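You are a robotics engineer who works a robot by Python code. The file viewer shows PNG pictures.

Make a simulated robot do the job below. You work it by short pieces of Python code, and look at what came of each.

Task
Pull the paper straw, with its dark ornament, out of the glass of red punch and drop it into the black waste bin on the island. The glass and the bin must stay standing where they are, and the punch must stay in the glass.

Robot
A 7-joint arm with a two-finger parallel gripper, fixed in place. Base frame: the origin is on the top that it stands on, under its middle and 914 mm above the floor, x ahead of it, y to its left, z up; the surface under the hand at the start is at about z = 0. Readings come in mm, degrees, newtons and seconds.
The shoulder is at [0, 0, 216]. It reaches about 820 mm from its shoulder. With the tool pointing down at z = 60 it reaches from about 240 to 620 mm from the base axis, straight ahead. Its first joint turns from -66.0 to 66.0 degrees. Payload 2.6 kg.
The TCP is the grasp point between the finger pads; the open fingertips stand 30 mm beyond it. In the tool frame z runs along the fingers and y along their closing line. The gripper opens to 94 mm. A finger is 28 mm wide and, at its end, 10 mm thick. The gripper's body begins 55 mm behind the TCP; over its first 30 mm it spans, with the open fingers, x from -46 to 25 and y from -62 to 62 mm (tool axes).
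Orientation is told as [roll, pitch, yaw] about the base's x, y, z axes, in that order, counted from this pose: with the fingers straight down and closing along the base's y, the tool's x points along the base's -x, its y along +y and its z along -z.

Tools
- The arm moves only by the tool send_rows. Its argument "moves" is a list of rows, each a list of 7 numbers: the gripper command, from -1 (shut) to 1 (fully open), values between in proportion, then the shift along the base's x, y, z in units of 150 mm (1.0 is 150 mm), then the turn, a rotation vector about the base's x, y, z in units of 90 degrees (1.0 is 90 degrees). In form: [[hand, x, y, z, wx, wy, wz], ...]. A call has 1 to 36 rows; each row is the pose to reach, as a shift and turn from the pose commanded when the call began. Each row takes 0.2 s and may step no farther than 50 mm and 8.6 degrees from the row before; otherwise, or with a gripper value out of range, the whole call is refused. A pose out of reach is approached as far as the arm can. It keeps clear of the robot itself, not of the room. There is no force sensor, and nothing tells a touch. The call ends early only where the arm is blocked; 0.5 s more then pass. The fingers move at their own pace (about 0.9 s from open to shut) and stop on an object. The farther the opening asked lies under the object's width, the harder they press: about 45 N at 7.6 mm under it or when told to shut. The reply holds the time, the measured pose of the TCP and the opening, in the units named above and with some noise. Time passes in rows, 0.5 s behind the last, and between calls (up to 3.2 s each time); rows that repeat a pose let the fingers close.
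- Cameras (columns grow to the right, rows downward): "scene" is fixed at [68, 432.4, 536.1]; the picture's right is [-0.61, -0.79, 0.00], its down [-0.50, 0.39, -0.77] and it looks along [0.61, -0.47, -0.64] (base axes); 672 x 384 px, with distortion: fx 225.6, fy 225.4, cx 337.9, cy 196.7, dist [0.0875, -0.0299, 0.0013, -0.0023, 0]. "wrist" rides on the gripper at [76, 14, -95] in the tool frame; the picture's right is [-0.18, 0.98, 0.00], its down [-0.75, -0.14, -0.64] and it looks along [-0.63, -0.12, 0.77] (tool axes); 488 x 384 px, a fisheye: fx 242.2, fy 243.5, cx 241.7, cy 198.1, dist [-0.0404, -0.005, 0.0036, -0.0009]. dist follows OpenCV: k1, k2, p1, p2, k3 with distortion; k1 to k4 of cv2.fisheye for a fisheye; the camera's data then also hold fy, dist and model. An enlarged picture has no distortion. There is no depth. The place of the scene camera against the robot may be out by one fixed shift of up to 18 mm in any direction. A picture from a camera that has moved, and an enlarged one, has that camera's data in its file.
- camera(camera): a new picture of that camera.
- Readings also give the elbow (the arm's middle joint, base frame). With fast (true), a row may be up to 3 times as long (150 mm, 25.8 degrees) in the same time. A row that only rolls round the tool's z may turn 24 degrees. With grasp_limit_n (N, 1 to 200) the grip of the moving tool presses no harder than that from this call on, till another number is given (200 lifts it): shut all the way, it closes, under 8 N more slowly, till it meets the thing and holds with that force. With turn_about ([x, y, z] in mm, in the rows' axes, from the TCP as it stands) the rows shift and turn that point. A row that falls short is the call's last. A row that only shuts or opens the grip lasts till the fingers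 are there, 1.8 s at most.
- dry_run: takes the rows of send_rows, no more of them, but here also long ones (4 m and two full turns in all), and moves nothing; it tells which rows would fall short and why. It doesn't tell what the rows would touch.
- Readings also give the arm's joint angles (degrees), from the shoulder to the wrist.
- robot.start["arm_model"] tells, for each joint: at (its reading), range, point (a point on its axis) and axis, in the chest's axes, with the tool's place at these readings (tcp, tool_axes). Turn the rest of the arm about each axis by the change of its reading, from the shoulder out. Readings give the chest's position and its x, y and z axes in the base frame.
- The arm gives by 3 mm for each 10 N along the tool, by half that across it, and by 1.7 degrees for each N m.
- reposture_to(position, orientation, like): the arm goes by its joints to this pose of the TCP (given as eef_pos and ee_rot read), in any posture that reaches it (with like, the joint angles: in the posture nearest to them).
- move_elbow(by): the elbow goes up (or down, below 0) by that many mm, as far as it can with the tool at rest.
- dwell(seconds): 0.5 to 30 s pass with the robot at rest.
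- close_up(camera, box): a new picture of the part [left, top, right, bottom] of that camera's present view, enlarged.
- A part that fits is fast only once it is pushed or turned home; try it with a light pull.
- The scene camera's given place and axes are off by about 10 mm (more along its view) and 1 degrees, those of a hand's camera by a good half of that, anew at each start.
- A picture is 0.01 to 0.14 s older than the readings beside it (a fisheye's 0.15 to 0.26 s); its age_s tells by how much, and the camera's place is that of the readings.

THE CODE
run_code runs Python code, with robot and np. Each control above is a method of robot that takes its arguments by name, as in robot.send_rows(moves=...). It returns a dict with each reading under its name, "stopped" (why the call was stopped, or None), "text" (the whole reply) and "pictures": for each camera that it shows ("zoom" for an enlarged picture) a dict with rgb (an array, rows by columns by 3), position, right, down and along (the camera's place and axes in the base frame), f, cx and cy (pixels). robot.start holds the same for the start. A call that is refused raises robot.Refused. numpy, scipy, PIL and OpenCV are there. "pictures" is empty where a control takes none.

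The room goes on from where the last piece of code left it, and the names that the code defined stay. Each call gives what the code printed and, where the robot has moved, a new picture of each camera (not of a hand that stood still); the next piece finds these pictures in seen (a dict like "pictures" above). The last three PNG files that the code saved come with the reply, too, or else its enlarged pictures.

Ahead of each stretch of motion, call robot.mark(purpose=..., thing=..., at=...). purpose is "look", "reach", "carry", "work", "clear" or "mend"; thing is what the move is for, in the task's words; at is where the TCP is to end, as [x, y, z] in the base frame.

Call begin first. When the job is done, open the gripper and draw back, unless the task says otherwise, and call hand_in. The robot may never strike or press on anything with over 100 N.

Request:
begin()

```text
The code runs in /workdir/runs/start0.
time_s: 0.0
eef_pos: [183.9, 231.7, 461.0]
ee_rot: [0.0, -0.1, -0.1]
grip_width: 93.9
joint angles: [-48.0, -2.4, 3.4, 72.0, -56.0, 142.9, -4.8]
elbow: [7.8, 13.9, 529.0]
chest position: [-0.3, 0.1, 216.2]
chest axes: [[1.0, 0.0, 0.0], [0.0, 1.0, 0.0], [0.0, 0.0, 1.0]]
at 0 s; pictures: scene, wrist
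```

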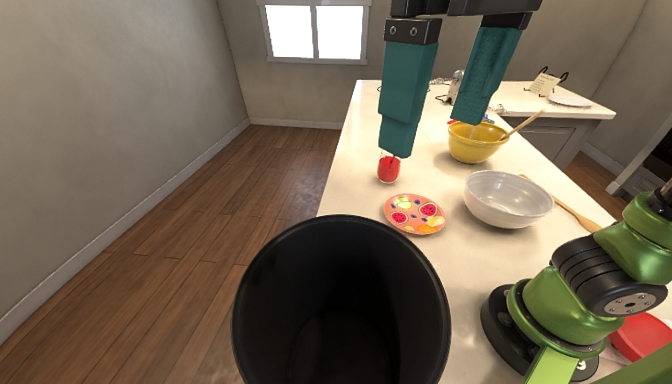

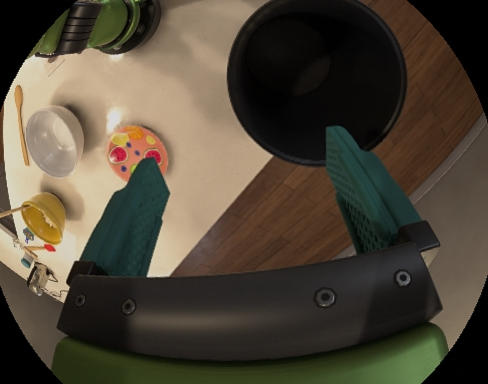

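```python
import numpy as np, cv2
from PIL import Image
print(robot.start.keys())
for k,v in robot.start.items():
    if k!='pictures': print(k, v)
for c,p in robot.start['pictures'].items():
    print(c, {k:(v if k!='rgb' else v.shape) for k,v in p.items()})
z=robot.close_up(camera='scene', box=[350,125,430,195])
print(z['text'])
p=z['pictures']['zoom']; print({k:(v if k!='rgb' else v.shape) for k,v in p.items()})
z1=p
Image.fromarray(p['rgb']).save('z1.png')
s=robot.start['pictures']['scene']['rgb']
Image.fromarray(s).resize((1344,768),Image.LANCZOS).save('s.png')
w=robot.start['pictures']['wrist']['rgb']
Image.fromarray(w).resize((1220,960),Image.LANCZOS).save('w.png')
```

```text
dict_keys(['stopped', 'text', 'time_s', 'eef_pos', 'ee_rot', 'grip_width', 'joint angles', 'elbow', 'chest position', 'chest axes', 'pictures', 'arm_model'])
stopped None
text time_s: 0.0
eef_pos: [183.9, 231.7, 461.0]
ee_rot: [0.0, -0.1, -0.1]
grip_width: 93.9
joint angles: [-48.0, -2.4, 3.4, 72.0, -56.0, 142.9, -4.8]
elbow: [7.8, 13.9, 529.0]
chest position: [-0.3, 0.1, 216.2]
chest axes: [[1.0, 0.0, 0.0], [0.0, 1.0, 0.0], [0.0, 0.0, 1.0]]
time_s 0.0
eef_pos [183.9, 231.7, 461.0]
ee_rot [0.0, -0.1, -0.1]
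grip_width 93.9
joint angles [-48.0, -2.4, 3.4, 72.0, -56.0, 142.9, -4.8]
elbow [7.8, 13.9, 529.0]
chest position [-0.3, 0.1, 216.2]
chest axes [[1.0, 0.0, 0.0], [0.0, 1.0, 0.0], [0.0, 0.0, 1.0]]
arm_model {'at': [-47.97, -2.43, 3.39, 72.04, -56.02, 142.95, -4.76], 'range': [[-64.0, 64.0], [-84.0, 118.0], [-147.0, 147.0], [2.0, 147.0], [-164.0, 164.0], [-164.0, 164.0], [-172.0, 172.0]], 'point': [[0.0, 0.0, -116.0], [0.0, 0.0, 0.0], [-2.6, -2.9, 92.9], [8.5, 11.9, 310.9], [60.4, 77.1, 371.5], [183.7, 231.5, 445.0], [183.7, 231.5, 380.0]], 'axis': [[0.0, 0.0, -1.0], [-0.7428, 0.6696, 0.0], [-0.0284, -0.0316, 0.9991], [-0.781, 0.6245, -0.0025], [0.5847, 0.7326, 0.3484], [0.072, 0.863, -0.5], [0.0001, 0.0002, -1.0]], 'slides': [False, False, False, False, False, False, False], 'tcp': [183.7, 231.5, 245.0], 'tool_axes': [[-1.0, 0.0001, -0.0001], [0.0001, 1.0, 0.0002], [0.0001, 0.0002, -1.0]]}
scene {'position': array([ 68. , 432.4, 536.1]), 'right': array([-0.6098, -0.7926,  0.    ]), 'down': array([-0.5035,  0.3874, -0.7723]), 'along': array([ 0.6121, -0.4709, -0.6353]), 'f': 225.6, 'cx': 337.9, 'cy': 196.7, 'fy': 225.4, 'dist': array([ 0.0875, -0.0299,  0.0013, -0.0023,  0.    ]), 'model': 'radial', 'age_s': 0.063, 'rgb': (384, 672, 3)}
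wrist {'position': array([107.3, 244.5, 557.2]), 'right': array([1.840e-01, 9.829e-01, 3.000e-04]), 'down': array([ 0.7534, -0.1413,  0.6422]), 'along': array([ 0.6313, -0.118 , -0.7665]), 'f': 242.2, 'cx': 241.7, 'cy': 198.1, 'fy': 243.5, 'dist': array([-0.0404, -0.005 ,  0.0036, -0.0009]), 'model': 'fisheye', 'age_s': 0.227, 'rgb': (384, 488, 3)}
5.52 times; it has an f, cx and cy of its own
{'position': array([ 68. , 432.4, 536.1]), 'right': array([-0.6098, -0.7926,  0.    ]), 'down': array([-0.5035,  0.3874, -0.7723]), 'along': array([ 0.6121, -0.4709, -0.6353]), 'f': 1244.7, 'cx': 51.0, 'cy': 393.1, 'age_s': 0.063, 'rgb': (384, 672, 3)}
at 0 s; pictures: z1.png, s.png, w.png
```

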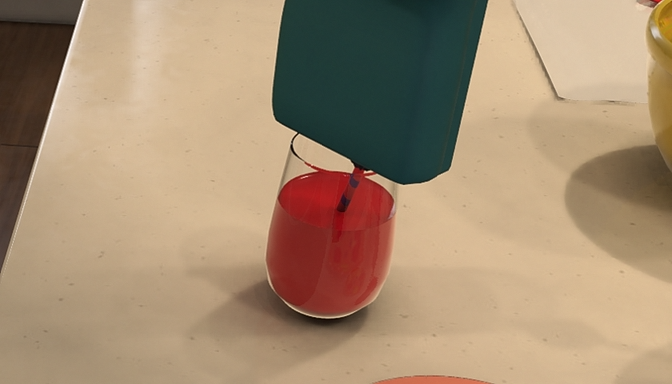

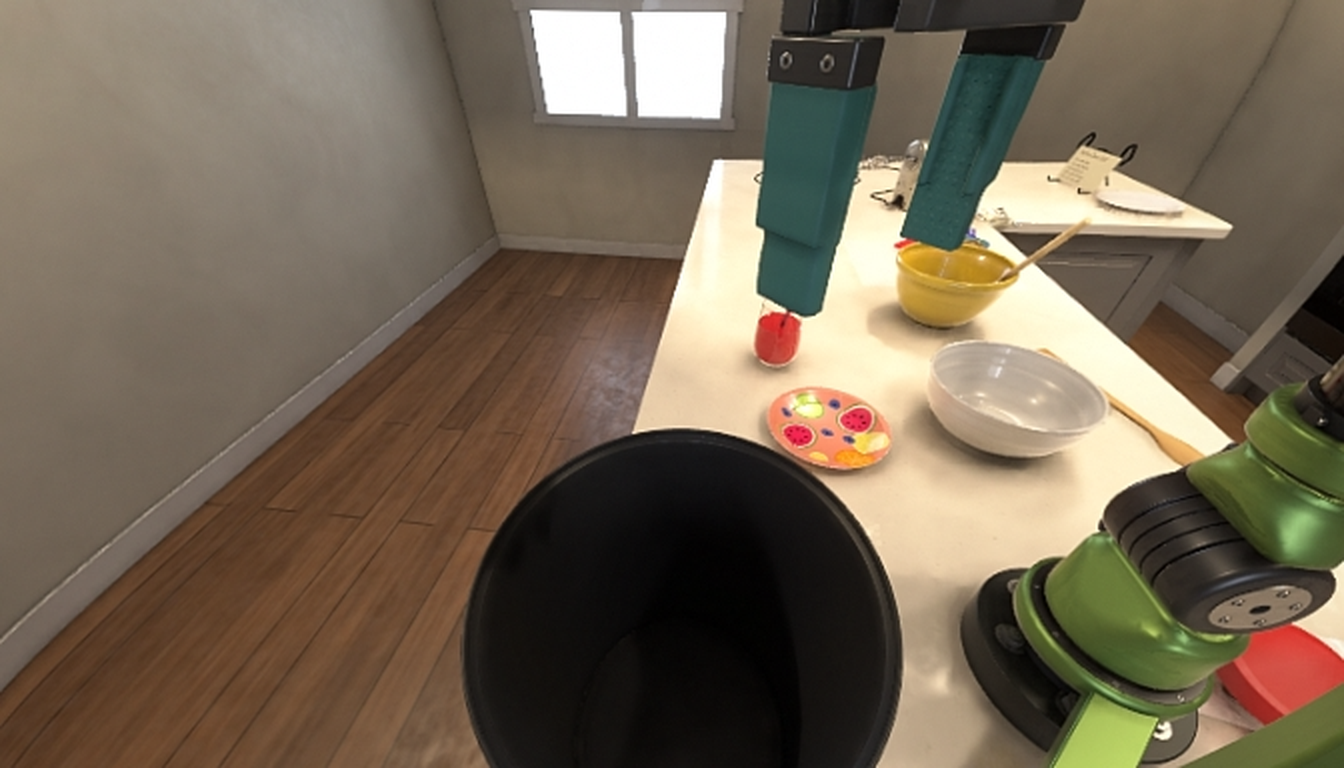

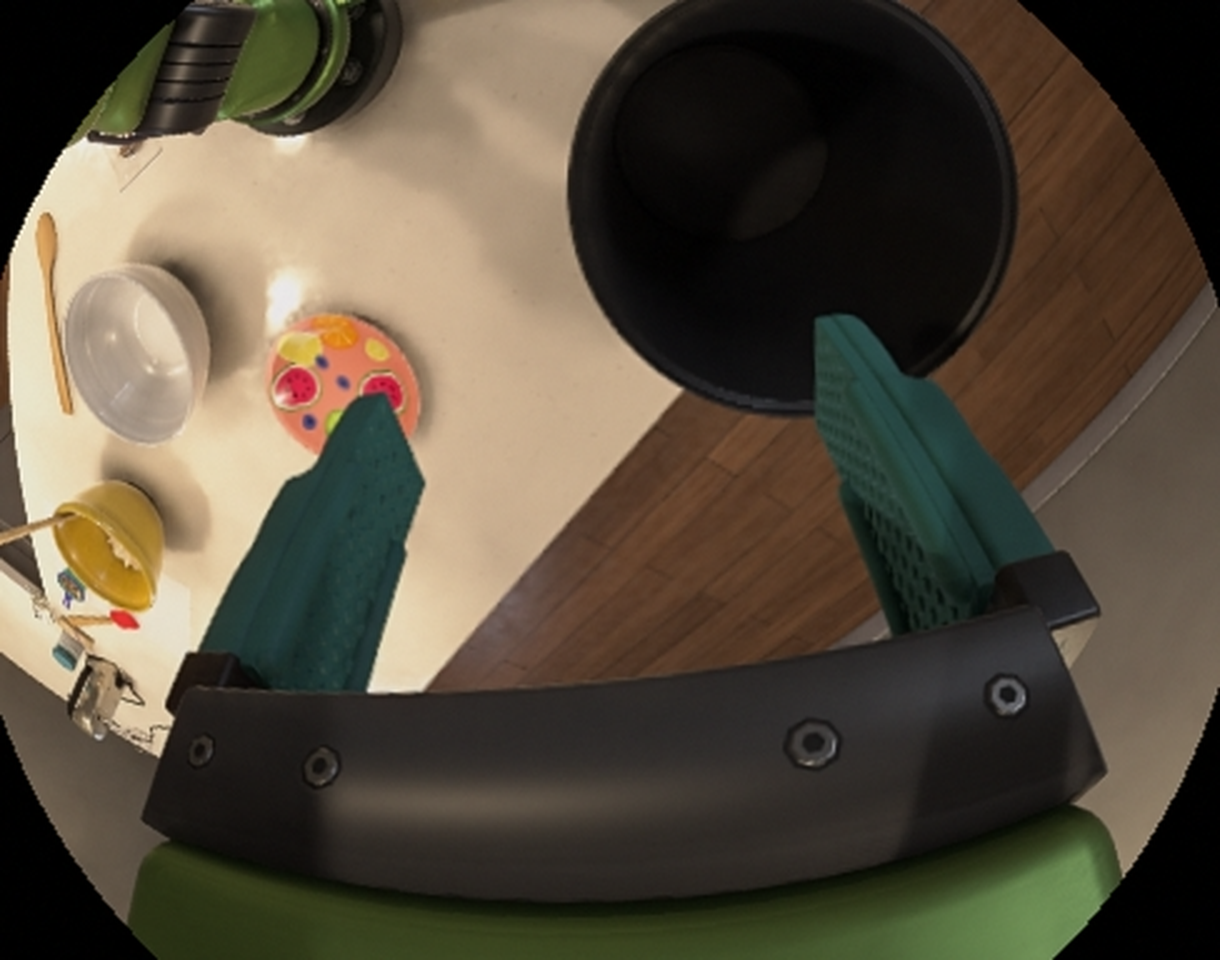

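```python
from scipy.spatial.transform import Rotation as Rot
from scipy.optimize import least_squares
np.set_printoptions(precision=1,suppress=True)
def ray(p,u,v):
    f=p['f']; fy=p.get('fy',f); K=np.array([[f,0,p['cx']],[0,fy,p['cy']],[0,0,1.]])
    m=p.get('model')
    pt=np.array([[[u,v]]],float)
    if m=='fisheye': x,y=cv2.fisheye.undistortPoints(pt,K,np.array(p['dist'],float))[0,0]
    elif m=='radial': x,y=cv2.undistortPointsIter(pt,K,np.array(p['dist'],float),None,None,(3,100,1e-9))[0,0]
    else: x,y=(u-p['cx'])/f,(v-p['cy'])/fy
    d=np.array(p['along'])+x*np.array(p['right'])+y*np.array(p['down'])
    return np.array(p['position'],float), d/np.linalg.norm(d)
def onz(p,u,v,z=0):
    o,d=ray(p,u,v); return o+d*(z-o[2])/d[2]
def proj(p,P):
    P=np.atleast_2d(np.array(P,float))-p['position']
    c=np.stack([P@p['right'],P@p['down'],P@p['along']],1)
    f=p['f']; fy=p.get('fy',f); K=np.array([[f,0,p['cx']],[0,fy,p['cy']],[0,0,1.]])
    m=p.get('model')
    if m=='fisheye':
        r=np.hypot(c[:,0],c[:,1]); th=np.arctan2(r,c[:,2]); k=p['dist']
        td=th*(1+k[0]*th**2+k[1]*th**4+k[2]*th**6+k[3]*th**8)
        return np.stack([f*td*c[:,0]/r+p['cx'],fy*td*c[:,1]/r+p['cy']],1)
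    if m=='radial': return cv2.projectPoints(c,np.zeros(3),np.zeros(3),K,np.array(p['dist'],float))[0][:,0]
    return np.stack([f*c[:,0]/c[:,2]+p['cx'],fy*c[:,1]/c[:,2]+p['cy']],1)
def tri(*rs):
    A=np.zeros((3,3));b=np.zeros(3)
    for o,d in rs:
        M=np.eye(3)-np.outer(d,d);A+=M;b+=M@o
    P=np.linalg.solve(A,b)
    return P,[round(float(np.linalg.norm(np.cross(P-o,d))),1) for o,d in rs]
S0=robot.start['pictures']['scene'];W0=robot.start['pictures']['wrist']
print('glass foot',onz(z1,326,300),onz(z1,326,319))
for z in (50,60,70,80): print(z,onz(z1,336,201,z),onz(z1,278,197,z),onz(z1,395,207,z))
for z in (80,90,100,110): print(z,onz(z1,290,147,z),onz(z1,345,177,z))
print('plate',onz(S0,414.5,214.5,10), onz(W0,138,155,10))
srim=np.array([(464,640),(483,560),(540,485),(600,446),(680,429),(760,444),(830,492),(880,570),(902,660),(888,745),(485,745)])/2
wrim=np.array([(568,190),(585,100),(640,25),(590,290),(640,360),(700,398),(780,415),(950,365),(1000,290),(1019,200),(1000,105),(950,30)])/2.5
def res(x):
    r=[]
    for p,pts in((S0,srim),(W0,wrim)):
        for u,v in pts:
            P=onz(p,u,v,x[2]); r.append(np.hypot(P[0]-x[0],P[1]-x[1])-x[3])
    return r
o=least_squares(res,[100,300,250,120]);print(o.x,np.array(res(o.x)))
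for P in [(640,430),(714,160)]: print('edge',onz(S0,P[0]/2,P[1]/2))
for P in [(683,390),(428,690)]: print('edge',onz(W0,P[0]/2.5,P[1]/2.5))
```

```text
glass foot [ 546.1 -194.2    0. ] [ 529.5 -176.3    0. ]
50 [ 586.2 -238.4   50. ] [ 617.1 -207.8   50. ] [ 553.2 -266.9   50. ]
60 [ 575.5 -224.6   60. ] [ 605.8 -194.7   60. ] [ 543.2 -252.6   60. ]
70 [ 564.9 -210.8   70. ] [ 594.5 -181.5   70. ] [ 533.2 -238.2   70. ]
80 [ 554.2 -197.    80. ] [ 583.2 -168.3   80. ] [ 523.2 -223.8   80. ]
80 [ 629.9 -228.9   80. ] [ 573.5 -227.7   80. ]
90 [ 617.6 -214.4   90. ] [ 562.4 -213.2   90. ]
100 [ 605.3 -199.9  100. ] [ 551.3 -198.7  100. ]
110 [ 593.  -185.4  110. ] [ 540.2 -184.3  110. ]
plate [ 345.8 -102.8   10. ] [353.2 -93.1  10. ]
[182.2 339.4 273.9 123.8] [-0.6 -0.1 -1.5 -0.3  0.8  1.1 -1.5 -3.3 -0.6  0.6 -1.4 -0.1  0.5  0.2
  0.6  1.8  0.8 -1.8  2.9 -0.9 -1.3  0.6  3.4]
edge [544. 143.   0.]
edge [ 1871.9 -1188.5     0. ]
edge [438.7 267.9   0. ]
edge [ 958.7 -240.7    0. ]
at 0 s; pictures: none, as the robot has not moved
```

```python
R0=np.array([[-1,0,0],[0,1,0],[0,0,-1.]])
cmd={'p':np.array([183.9,231.7,461.0]),'R':Rot.identity(),'g':1.0}
def rpy(r,p,y): return Rot.from_euler('xyz',[r,p,y],degrees=True)
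def mkrows(poses):
    rows=[]
    for g,p,R in poses:
        rows.append([float(g)]+[float(a) for a in (np.array(p)-cmd['p'])/150]+[float(a) for a in (R*cmd['R'].inv()).as_rotvec(degrees=True)/90])
    return rows
def ease(n,a=0.25):
    t=np.linspace(0,1,1001); v=np.minimum(1,np.minimum(t,1-t)/a); s=np.cumsum(v); s/=s[-1]
    return np.interp(np.arange(1,n+1)/n,t,s)
def line(p,R,g,n,a=0.25):
    p=np.array(p,float); rv=(R*cmd['R'].inv()).as_rotvec()
    return [(cmd['g']+(g-cmd['g'])*s, cmd['p']+(p-cmd['p'])*s, Rot.from_rotvec(rv*s)*cmd['R']) for s in ease(n,a)]
def go(poses,**k):
    r=robot.send_rows(moves=mkrows(poses),**k)
    print(r['text'],r['stopped'])
    cmd['g'],cmd['p'],cmd['R']=poses[-1][0],np.array(poses[-1][1],float),poses[-1][2]
    return r
def steps(poses):
    ps=[cmd['p']]+[p[1] for p in poses];Rs=[cmd['R']]+[p[2] for p in poses]
    return max(np.linalg.norm(a-b) for a,b in zip(ps,ps[1:])), max(np.degrees((a*b.inv()).magnitude()) for a,b in zip(Rs,Rs[1:]))
P=line([430,-110,370],rpy(0,0,-22),1,13)
print(steps(P)); d=robot.dry_run(moves=mkrows(P)); print(d['text'])
```

```text
(np.float64(44.18657472502608), np.float64(2.256410256410259))
every row is in reach
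at 0 s; pictures: scene, wrist
```

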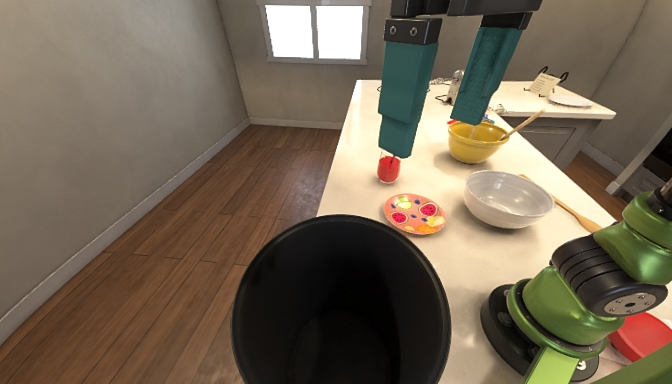

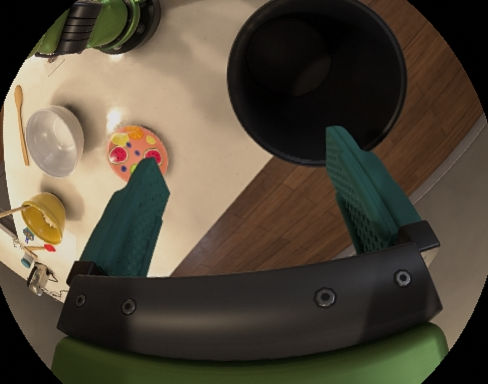

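```python
robot.mark(purpose='reach',thing='paper straw',at=[430,-110,370])
r=go(P)
z=robot.close_up(camera='scene', box=[350,115,440,190]); z2=z['pictures']['zoom']
Image.fromarray(z2['rgb']).save('z2.png')
W1=robot.camera(camera='wrist')['pictures']['wrist']
print(proj(W1,[[550,-197,0],[550,-197,100],[550,-197,220]]))
Image.fromarray(W1['rgb']).resize((1220,960),Image.LANCZOS).save('w.png')
```

```text
time_s: 3.0
eef_pos: [428.7, -110.3, 370.0]
ee_rot: [-0.2, 0.0, -22.0]
grip_width: 93.9
joint angles: [-4.1, 23.9, -30.1, 58.9, -31.7, 124.3, -43.1]
elbow: [148.1, -2.0, 489.0]
joints allow a turn about the tool's z of: [270.0, -140.0]
chest position: [-0.3, 0.1, 216.2]
chest axes: [[1.0, 0.0, 0.0], [0.0, 1.0, 0.0], [0.0, 0.0, 1.0]] None
[[238.3 138.6]
 [237.4 163.3]
 [235.9 209.5]]
at 3 s; pictures: scene, wrist, z2.png, w.png
```

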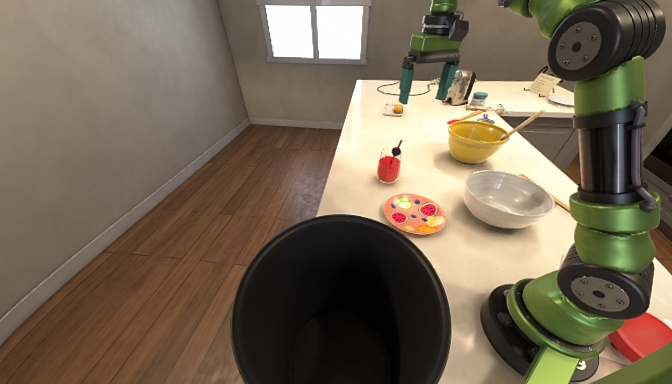

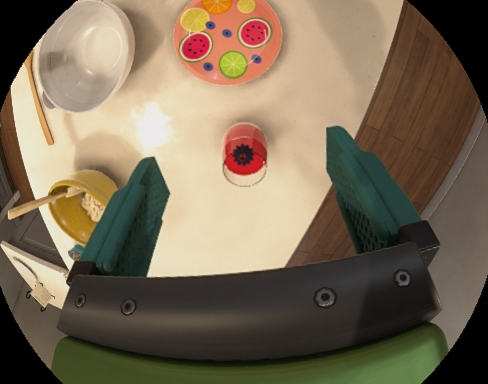

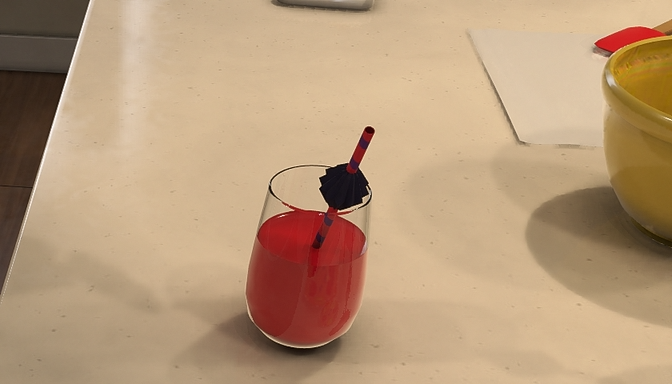

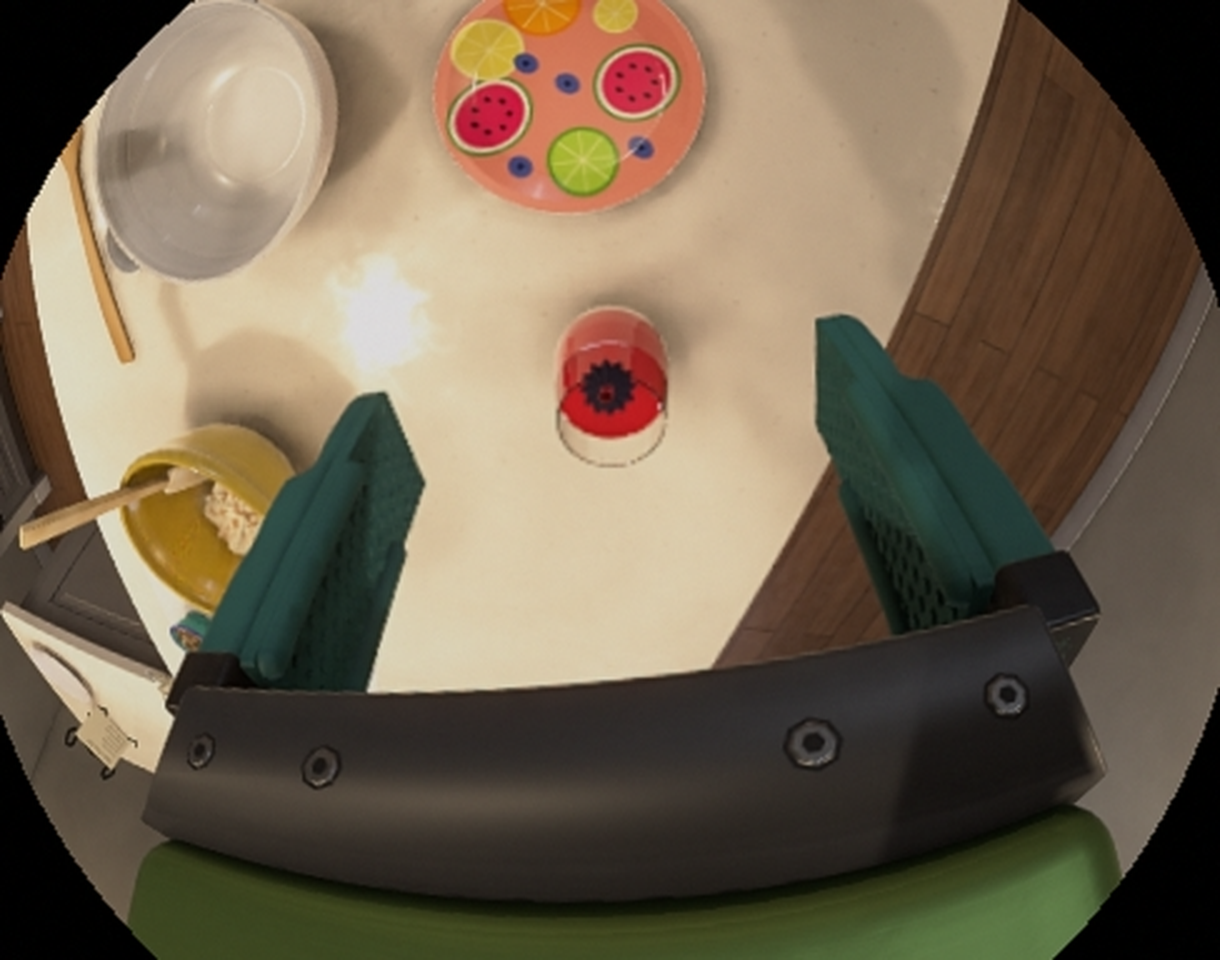

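```python
z3=robot.close_up(camera='wrist', box=[204,115,286,195])['pictures']['zoom']
print({k:(v if k!='rgb' else v.shape) for k,v in z3.items()})
Image.fromarray(z3['rgb']).resize((z3['rgb'].shape[1]*2,z3['rgb'].shape[0]*2),Image.LANCZOS).save('z3.png')
z4=robot.close_up(camera='scene', box=[365,135,420,188])['pictures']['zoom']
print({k:(v if k!='rgb' else v.shape) for k,v in z4.items()})
Image.fromarray(z4['rgb']).resize((1344,768),Image.LANCZOS).save('z4.png')
```

```text
{'position': array([365.2, -67.5, 465.7]), 'right': array([ 0.5,  0.8, -0. ]), 'down': array([ 0.6, -0.4,  0.6]), 'along': array([ 0.5, -0.3, -0.8]), 'f': 1361.8, 'cx': 223.5, 'cy': 499.0, 'age_s': 0.234, 'rgb': (488, 488, 3)}
{'position': array([ 68. , 432.4, 536.1]), 'right': array([-0.6, -0.8,  0. ]), 'down': array([-0.5,  0.4, -0.8]), 'along': array([ 0.6, -0.5, -0.6]), 'f': 1641.7, 'cx': -58.7, 'cy': 447.0, 'age_s': 0.07, 'rgb': (384, 672, 3)}
at 3 s; pictures: z3.png, z4.png
```

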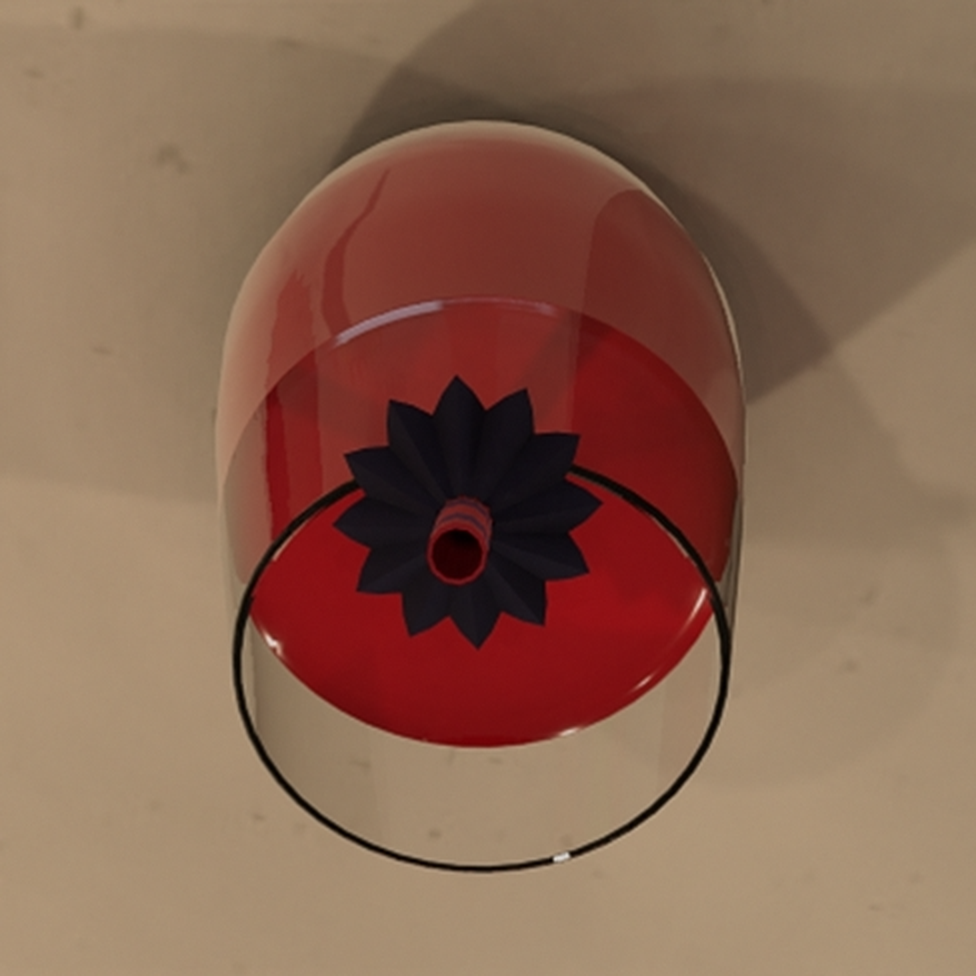

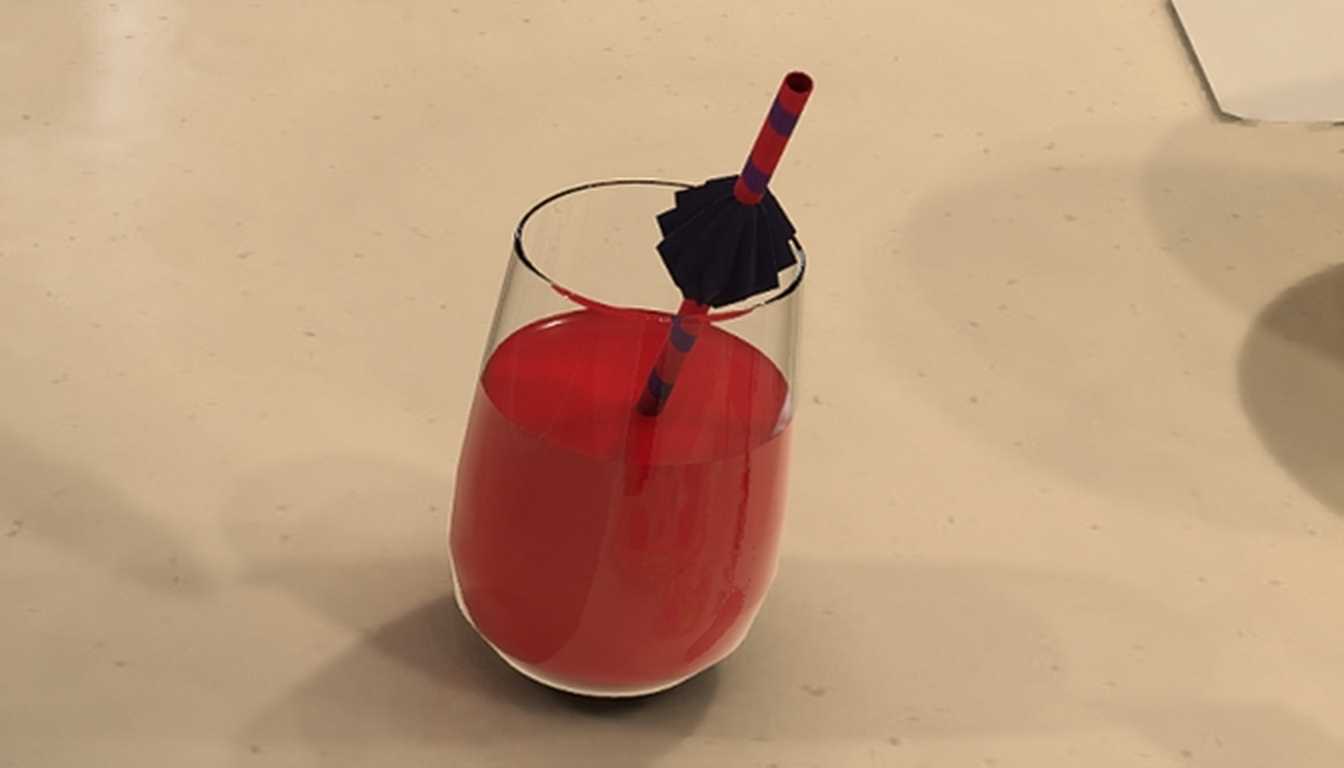

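```python
h=lambda p,u,v: ray(p,u/2-.25,v/2-.25)
top=tri(h(z3,457,555),h(z4,798,82));print('top',top)
orn=tri(h(z3,462,523),h(z4,749,194));print('orn top',orn)
orb=tri(h(z3,467,512),h(z4,725,250));print('orn base',orb)
wr=np.array([(235,660),(245,600),(280,540),(350,488),(600,482),(680,540),(720,610),(727,660),(700,750),(630,825),(560,858),(480,870),(400,856),(320,815),(260,745)])
sr=np.array([(517,238),(535,208),(580,187),(630,181),(690,186),(803,262),(790,290),(760,308),(700,319),(640,316),(580,300),(535,273)])
def fitc(sets,x0):
    def res(x):
        r=[]
        for p,pts in sets:
            for u,v in pts:
                P=onz(p,u/2-.25,v/2-.25,x[2]); r.append(np.hypot(P[0]-x[0],P[1]-x[1])-x[3])
        return r
    o=least_squares(res,x0);return o.x,np.array(res(o.x))
print('rim',fitc([(z3,wr),(z4,sr)],[550,-197,110,35]))
wl=np.array([(480,298),(340,340),(240,450),(250,620),(330,700),(480,746),(620,712),(710,615),(738,500),(680,385),(580,315)])
sl=np.array([(482,378),(520,328),(600,308),(760,355),(792,410),(740,455),(650,464),(560,445),(500,410)])
print('liq',fitc([(z3,wl),(z4,sl)],[550,-197,80,35]))
for z in (100,110,120,130):
  for nm,p,pts in (('w',z3,wr),('s',z4,sr)):
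    Q=np.array([onz(p,u/2-.25,v/2-.25,z)[:2] for u,v in pts]); o=least_squares(lambda x:np.hypot(*(Q-x[:2]).T)-x[2],[550,-190,35]);print(z,nm,o.x)
for z in (70,75,80,85): print('entry',onz(z4,650/2,408/2,z))
for z in (110,115,120): print('at rim',onz(z4,692/2,315/2,z))
dw=np.linalg.norm(top[0]-z3['position']); print('dia',60/2/z3['f']*(top[0]-z3['position'])@z3['along'], 30/2/z4['f']*(top[0]-z4['position'])@z4['along'])
print('orn dia',272/2/z3['f']*(orb[0]-z3['position'])@z3['along'])
print('plate pts', tri(ray(W1,233.0,64.3),ray(S0,403.5,202.5)))
```

```text
top (array([ 491.3, -151.3,  207. ]), [2.8, 2.8])
orn top (array([ 505.7, -160.1,  170.5]), [3.0, 3.0])
orn base (array([ 513.7, -164.9,  150.9]), [3.5, 3.5])
rim (array([ 548.7, -184. ,  129. ,   36.1]), array([-2.5, -2.7, -2.8, -3. , -1. ,  0.5,  1.6,  2.1,  2.2,  2.5,  2.3,
        1.8,  0.5, -0.9, -2.2, -3.8, -3.7, -1.8, -0.1,  1.6,  3.8,  3.7,
        3.3,  2. ,  0.5, -1.2, -2.8]))
liq (array([ 549. , -184.5,   89. ,   40.1]), array([-1.3, -3.2, -3.1, -1.7, -0.9,  1.7,  3.5,  2.9,  3.2,  0.9, -0.1,
       -3.1, -3.9, -1.2,  1.4,  4.1,  3.7,  1. , -1.5, -2.5]))
100 w [ 567.4 -192.9   38.9]
100 s [ 579.7 -230.6   39. ]
110 w [ 561.9 -189.5   37.8]
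110 s [ 568.  -215.4   38.1]
120 w [ 556.4 -186.1   36.8]
120 s [ 556.3 -200.2   37.2]
130 w [ 550.8 -182.6   35.7]
130 s [ 544.5 -185.    36.4]
entry [ 554.8 -205.9   70. ]
entry [ 549.6 -199.1   75. ]
entry [ 544.3 -192.2   80. ]
entry [ 539.1 -185.4   85. ]
at rim [ 538.  -194.7  110. ]
at rim [ 532.5 -187.4  115. ]
at rim [ 527. -180.  120.]
dia 6.511758270342828 6.789040202813499
orn dia 35.50263360151895
plate pts (array([ 407.1, -117.3,   13.6]), [2.1, 2.1])
at 3 s; pictures: none, as the robot has not moved
```

```python
from PIL import ImageDraw
def toolR(R): return R.as_matrix()@R0
def t2b(pt,p,R): return np.array(p)+np.array(pt)@toolR(R).T
Rm=rpy(*r['ee_rot']); pm=np.array(r['eef_pos'])
im=Image.fromarray(W1['rgb']).resize((488*3,384*3),Image.LANCZOS);dr=ImageDraw.Draw(im)
for sy in(-1,1):
  for pt in [(14,47,30),(-14,47,30),(14,57,30),(14,47,0),(-14,47,0),(14,47,-30),(-14,47,-30)]:
    u,v=(proj(W1,t2b([pt[0],sy*pt[1],pt[2]],pm,Rm))[0]+.5)*3; dr.ellipse([u-3,v-3,u+3,v+3],fill='yellow')
im.save('w.png')
T=top[0]; ax=orb[0]-T; ax/=np.linalg.norm(ax)
tilt=np.degrees(np.arccos(-ax[2])); az=np.degrees(np.arctan2(ax[1],ax[0]));print(tilt,az)
Rg=rpy(0,-tilt,az); print(toolR(Rg)[:,2]*100,ax*100)
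pre=T-ax*55;print(pre)
P=line(pre,Rg,0,7);print(steps(P));print(robot.dry_run(moves=mkrows(P))['text'])
print(robot.dry_run(moves=mkrows(P+[(0,T+ax*3,Rg),(0,T-ax*100,Rg),(0,T-ax*170,Rg),(0,np.array([400,0,520]),rpy(0,-10,-5)),(0,np.array([200,330,520]),rpy(0,0,30)),(0,np.array([190,335,400]),rpy(0,0,30))]))['text'])
```

```text
25.110115107136664 -31.27222650730106
[ 36.3 -22.  -90.5] [ 36.3 -22.  -90.5]
[ 471.3 -139.2  256.8]
(np.float64(23.62066887120046), np.float64(5.093630291742128))
every row is in reach
would fall short: row 11, 12, 13 (row 11: joint 6 at its end (1 is at the shoulder); short by 9.0 mm and 1.0 degrees; another posture of the arm reaches the last pose)
at 3 s; pictures: scene, wrist, w.png
```

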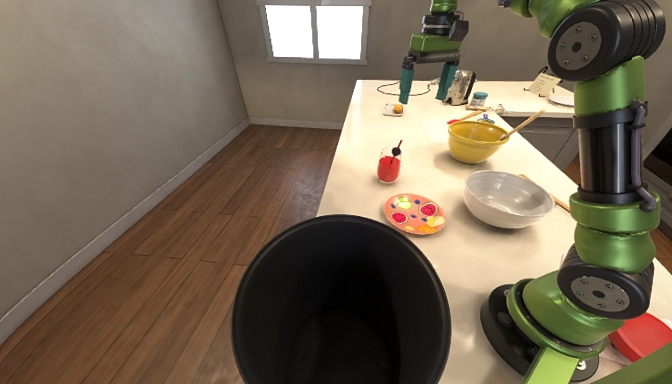

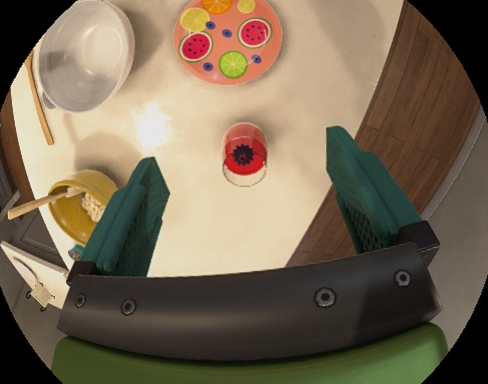

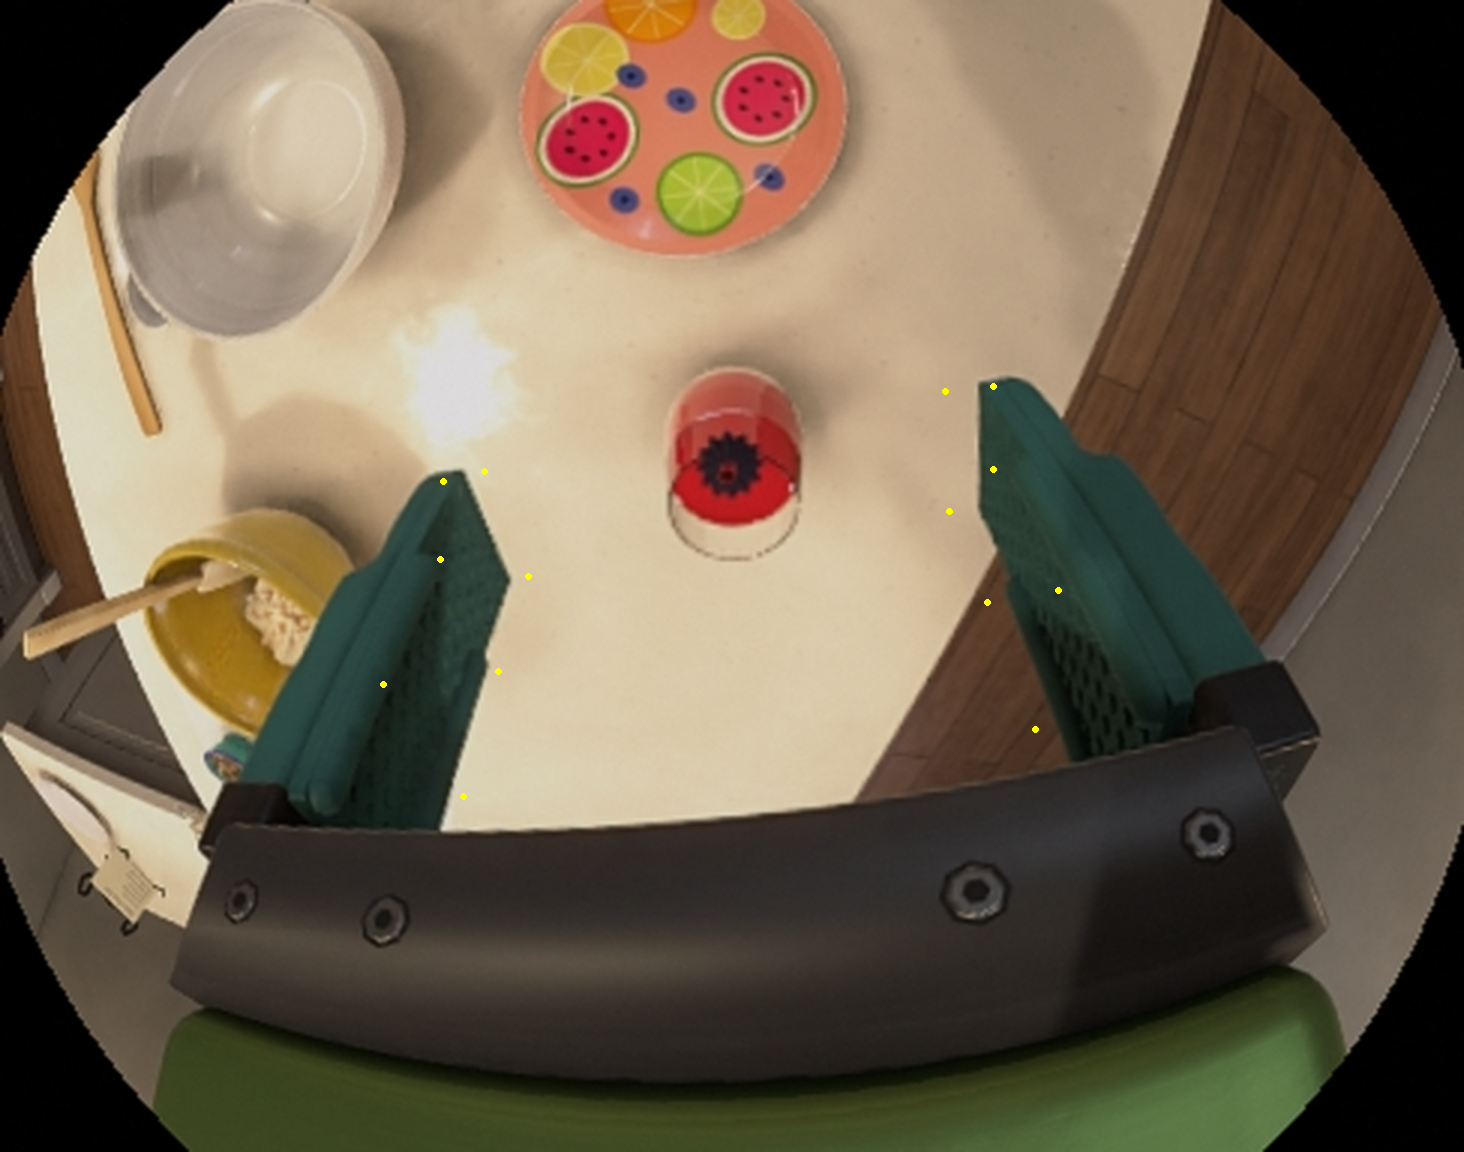

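```python
pre=T-ax*55
P=line(pre,Rg,-0.15,6)
robot.mark(purpose='reach',thing='paper straw',at=[float(a) for a in pre])
r=go(P)
W2=robot.camera(camera='wrist')['pictures']['wrist']
uv=proj(W2,[T,orn[0],orb[0]]);print(uv)
z5=robot.close_up(camera='wrist', box=[150,20,350,220])['pictures']['zoom']
Image.fromarray(z5['rgb']).resize((976,976),Image.LANCZOS).save('z5.png')
z6=robot.close_up(camera='scene', box=[360,110,440,188])['pictures']['zoom']
Image.fromarray(z6['rgb']).resize((1344,768),Image.LANCZOS).save('z6.png')
```

```text
time_s: 4.8
eef_pos: [471.7, -139.6, 258.3]
ee_rot: [-0.1, -25.1, -31.0]
grip_width: 40.0
joint angles: [-14.9, 17.5, -35.2, 93.1, -9.6, 56.0, -3.3]
elbow: [116.6, 14.1, 505.1]
joints allow a turn about the tool's z of: [270.0, -180.0]
chest position: [-0.3, 0.1, 216.2]
chest axes: [[1.0, 0.0, 0.0], [0.0, 1.0, 0.0], [0.0, 0.0, 1.0]] None
[[241.8 141.5]
 [241.5 120.2]
 [241.6 111.9]]
at 5 s; pictures: scene, wrist, z5.png, z6.png
```

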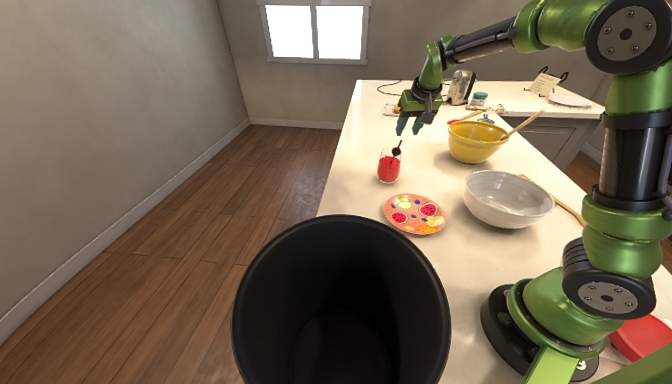

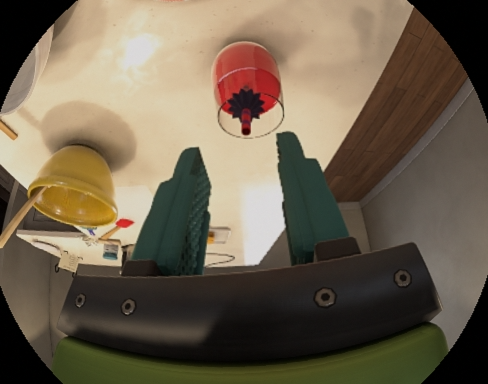

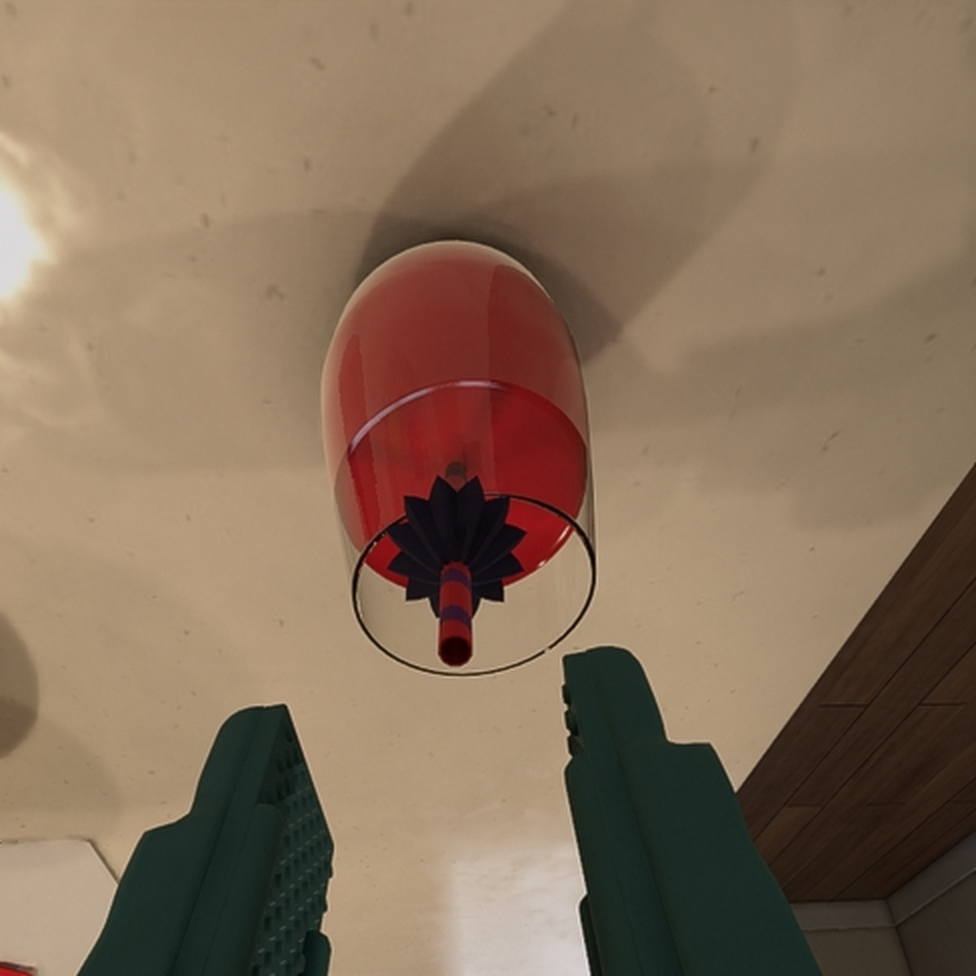

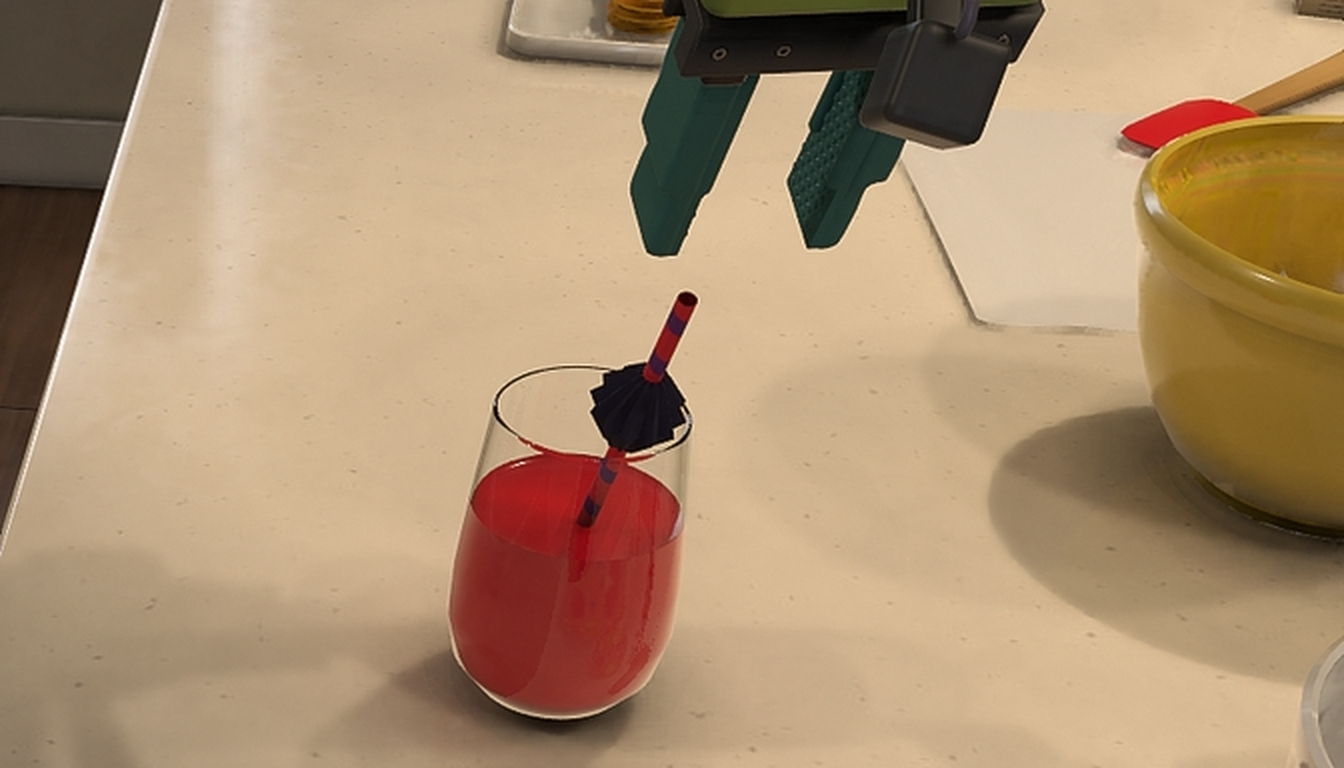

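```python
Rm2=rpy(*r['ee_rot']); pm2=np.array(r['eef_pos'])
b2t=lambda P:(np.array(P)-pm2)@toolR(Rm2)
for nm,a,b in [('top',(456,650),(687,299)),('orn',(456,573),(653,376)),('entry',(456,470),(586,521)),('f+ near',(564,657),(678,254)),('f- near',(287,705),(808,247)),('f- far',(332,840),(788,182))]:
    t=tri(h(z5,*a),h(z6,*b));print(nm,t[0],b2t(t[0]),t[1])
t=tri(h(z5,456,650),h(z3,457,555));print('top ww',t,b2t(t[0]))
wr2=np.array([(354,595),(362,558),(385,530),(500,495),(545,504),(580,530),(595,570),(585,615),(547,650),(500,671),(460,674),(410,664),(370,635)])
print('rim ww',fitc([(z3,wr),(z5,wr2)],[550,-197,110,35]))
print('rim w2 s',fitc([(z4,sr),(z5,wr2)],[550,-197,110,35]))
print('dia dist',(32/2/z5['f']))
# bundle adjustment with priors
Rm1,pm1=Rm,pm
def adj(p,x,kind,Rt=None):
    q=dict(p)
    if kind=='w':
        M=toolR(Rt); dp=M@x[:3]; dR=Rot.from_rotvec(M@x[3:],degrees=True)
    else: dp=x[:3]; dR=Rot.from_rotvec(x[3:],degrees=True)
    q['position']=p['position']+dp
    for k in('right','down','along'): q[k]=dR.apply(p[k])
    return q
hp=lambda u,v:np.array([u/2-.25,v/2-.25])
def res(x):
    cw,cs=x[:6],x[6:12]; Tp,Op,C,rr=x[12:15],x[15:18],x[18:21],x[21]; fx,fy,fz=x[22:25]; L=x[25:28]
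    a3,a5,aW1=adj(z3,cw,'w',Rm1),adj(z5,cw,'w',Rm2),adj(W1,cw,'w',Rm1); aW0=adj(W0,cw,'w',rpy(0,0,0))
    a4,a6,aS=adj(z4,cs,'s'),adj(z6,cs,'s'),adj(S0,cs,'s')
    o=[]
    def ob(p,P,uv,s):  # sigma in mm at the point
        oo,d=ray(p,*uv); e=np.cross(np.array(P)-oo,d); o.extend(e/s)
    ob(a3,Tp,hp(457,555),.8);ob(a5,Tp,hp(456,650),.6);ob(a4,Tp,hp(798,82),.5)
    ob(a3,Op,hp(462,523),1);ob(a5,Op,hp(456,573),1);ob(a4,Op,hp(749,194),1)
    for p,pts in((a3,wr),(a5,wr2),(a4,sr)):
        for u,v in pts:
            P=onz(p,*hp(u,v),C[2]); o.append((np.hypot(P[0]-C[0],P[1]-C[1])-rr)/1.5)
    ob(a5,t2b([fx,20+fy,fz],pm2,Rm2),hp(564,657),.6);ob(a5,t2b([fx,-20-fy,fz],pm2,Rm2),hp(287,705),.6);ob(a5,t2b([-fx,-20-fy,fz],pm2,Rm2),hp(332,840),1)
    ob(a6,t2b([fx,20+fy,fz],pm2,Rm2),hp(678,254),1);ob(a6,t2b([fx,-20-fy,fz],pm2,Rm2),hp(808,247),1);ob(a6,t2b([-fx,-20-fy,fz],pm2,Rm2),hp(788,182),1)
    for pt,uv in [((fx,47+fy,fz),(980,382)),((-fx,47+fy,fz),(980,512)),((fx,-47-fy,fz),(463,470)),((-fx,-47-fy,fz),(510,580))]:
        ob(aW1,t2b(pt,pm1,Rm1),np.array(uv)/3-.33,1)
    ob(aW1,L,(232.7,64.0),1.5);ob(aS,L,(403.5,202.5),3)
    o.extend(cw/np.array([5,5,5,.6,.6,.6]));o.extend(cs/np.array([10,10,10,1,1,1]));o.extend([(fx-14)/1,fy/2,(fz-30)/2])
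    return np.array(o)
x0=np.r_[np.zeros(12),T,orn[0],549,-184,129,36,14,0,30,407,-117,10]
o=least_squares(res,x0);x=o.x
print('cw',x[:6],'cs',x[6:12]);print('top',x[12:15],b2t(x[12:15]),'orn',x[15:18],b2t(x[15:18]),'rim',x[18:22],'f',x[22:25],'L',x[25:28],'cost',o.cost)
cov=np.linalg.inv(o.jac.T@o.jac);print(np.sqrt(np.diag(cov)))
```

```text
top [ 477.7 -136.7  215. ] [15.   5.6 40.7] [0.0, 0.0]
orn [ 492.5 -145.6  179.3] [14.5  5.7 80.4] [0.7, 0.7]
entry [ 525.4 -164.8  100.6] [ 13.4   6.3 167.8] [1.5, 1.5]
f+ near [ 464.2 -110.1  242. ] [26.5 21.5  5.6] [0.8, 0.8]
f- near [ 438.6 -135.8  247.5] [ 32.  -13.8  -3.1] [1.0, 1.0]
f- far [ 450.8 -139.4  261.5] [ 14.9 -10.6 -10.5] [1.0, 1.0]
top ww (array([ 504.7, -156.5,  186.1]), [0.6, 0.6]) [-2.9  2.6 81.1]
rim ww (array([ 564. , -189.2,  106.6,   39.1]), array([ 0.5,  0.5,  0.1, -0.9, -2.4, -2.4, -2.2, -2.1, -2.1, -1.2, -0.5,
        0.1, -0.1, -0. ,  0. , -0.2,  0.6,  0.9,  1.2,  2.2,  2.4,  2.2,
        2.8,  1.5,  1.4, -0.1, -1. , -1.1]))
rim w2 s (array([ 534.8, -169.8,  139.3,   34.5]), array([-0.9, -0.9,  0.3,  1.1,  1.8,  2.1,  2.1,  2.1,  1.6,  1. ,  0.3,
       -0.4, -1.9, -1.6, -1.7, -1.8, -0.8, -0.4, -0.1,  1. ,  0.4,  0.7,
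       -0.6, -1.5, -2. ]))
dia dist 0.038131553860819824
cw [-7.9 -2.7 10.1 -0.2  0.5 -0.6] cs [-2.4 -2.4 -1.   0.6  0.1  0.8]
top [ 499.8 -153.2  194.1] [-0.9  2.9 71.3] orn [ 514.4 -161.5  156.9] [ -0.4   3.4 112.1] rim [ 556.7 -184.3  116.7   36.2] f [13.5  1.  29.9] L [ 412.6 -118.8   -0.4] cost 12.939219475957122
[1.2 0.7 2.2 0.3 0.4 0.3 6.8 7.6 6.1 0.5 0.4 0.5 1.5 1.4 1.7 2.2 1.9 2.4
 2.6 2.3 2.5 0.5 0.4 0.5 1.6 2.8 3.  6.4]
at 5 s; pictures: none, as the robot has not moved
```

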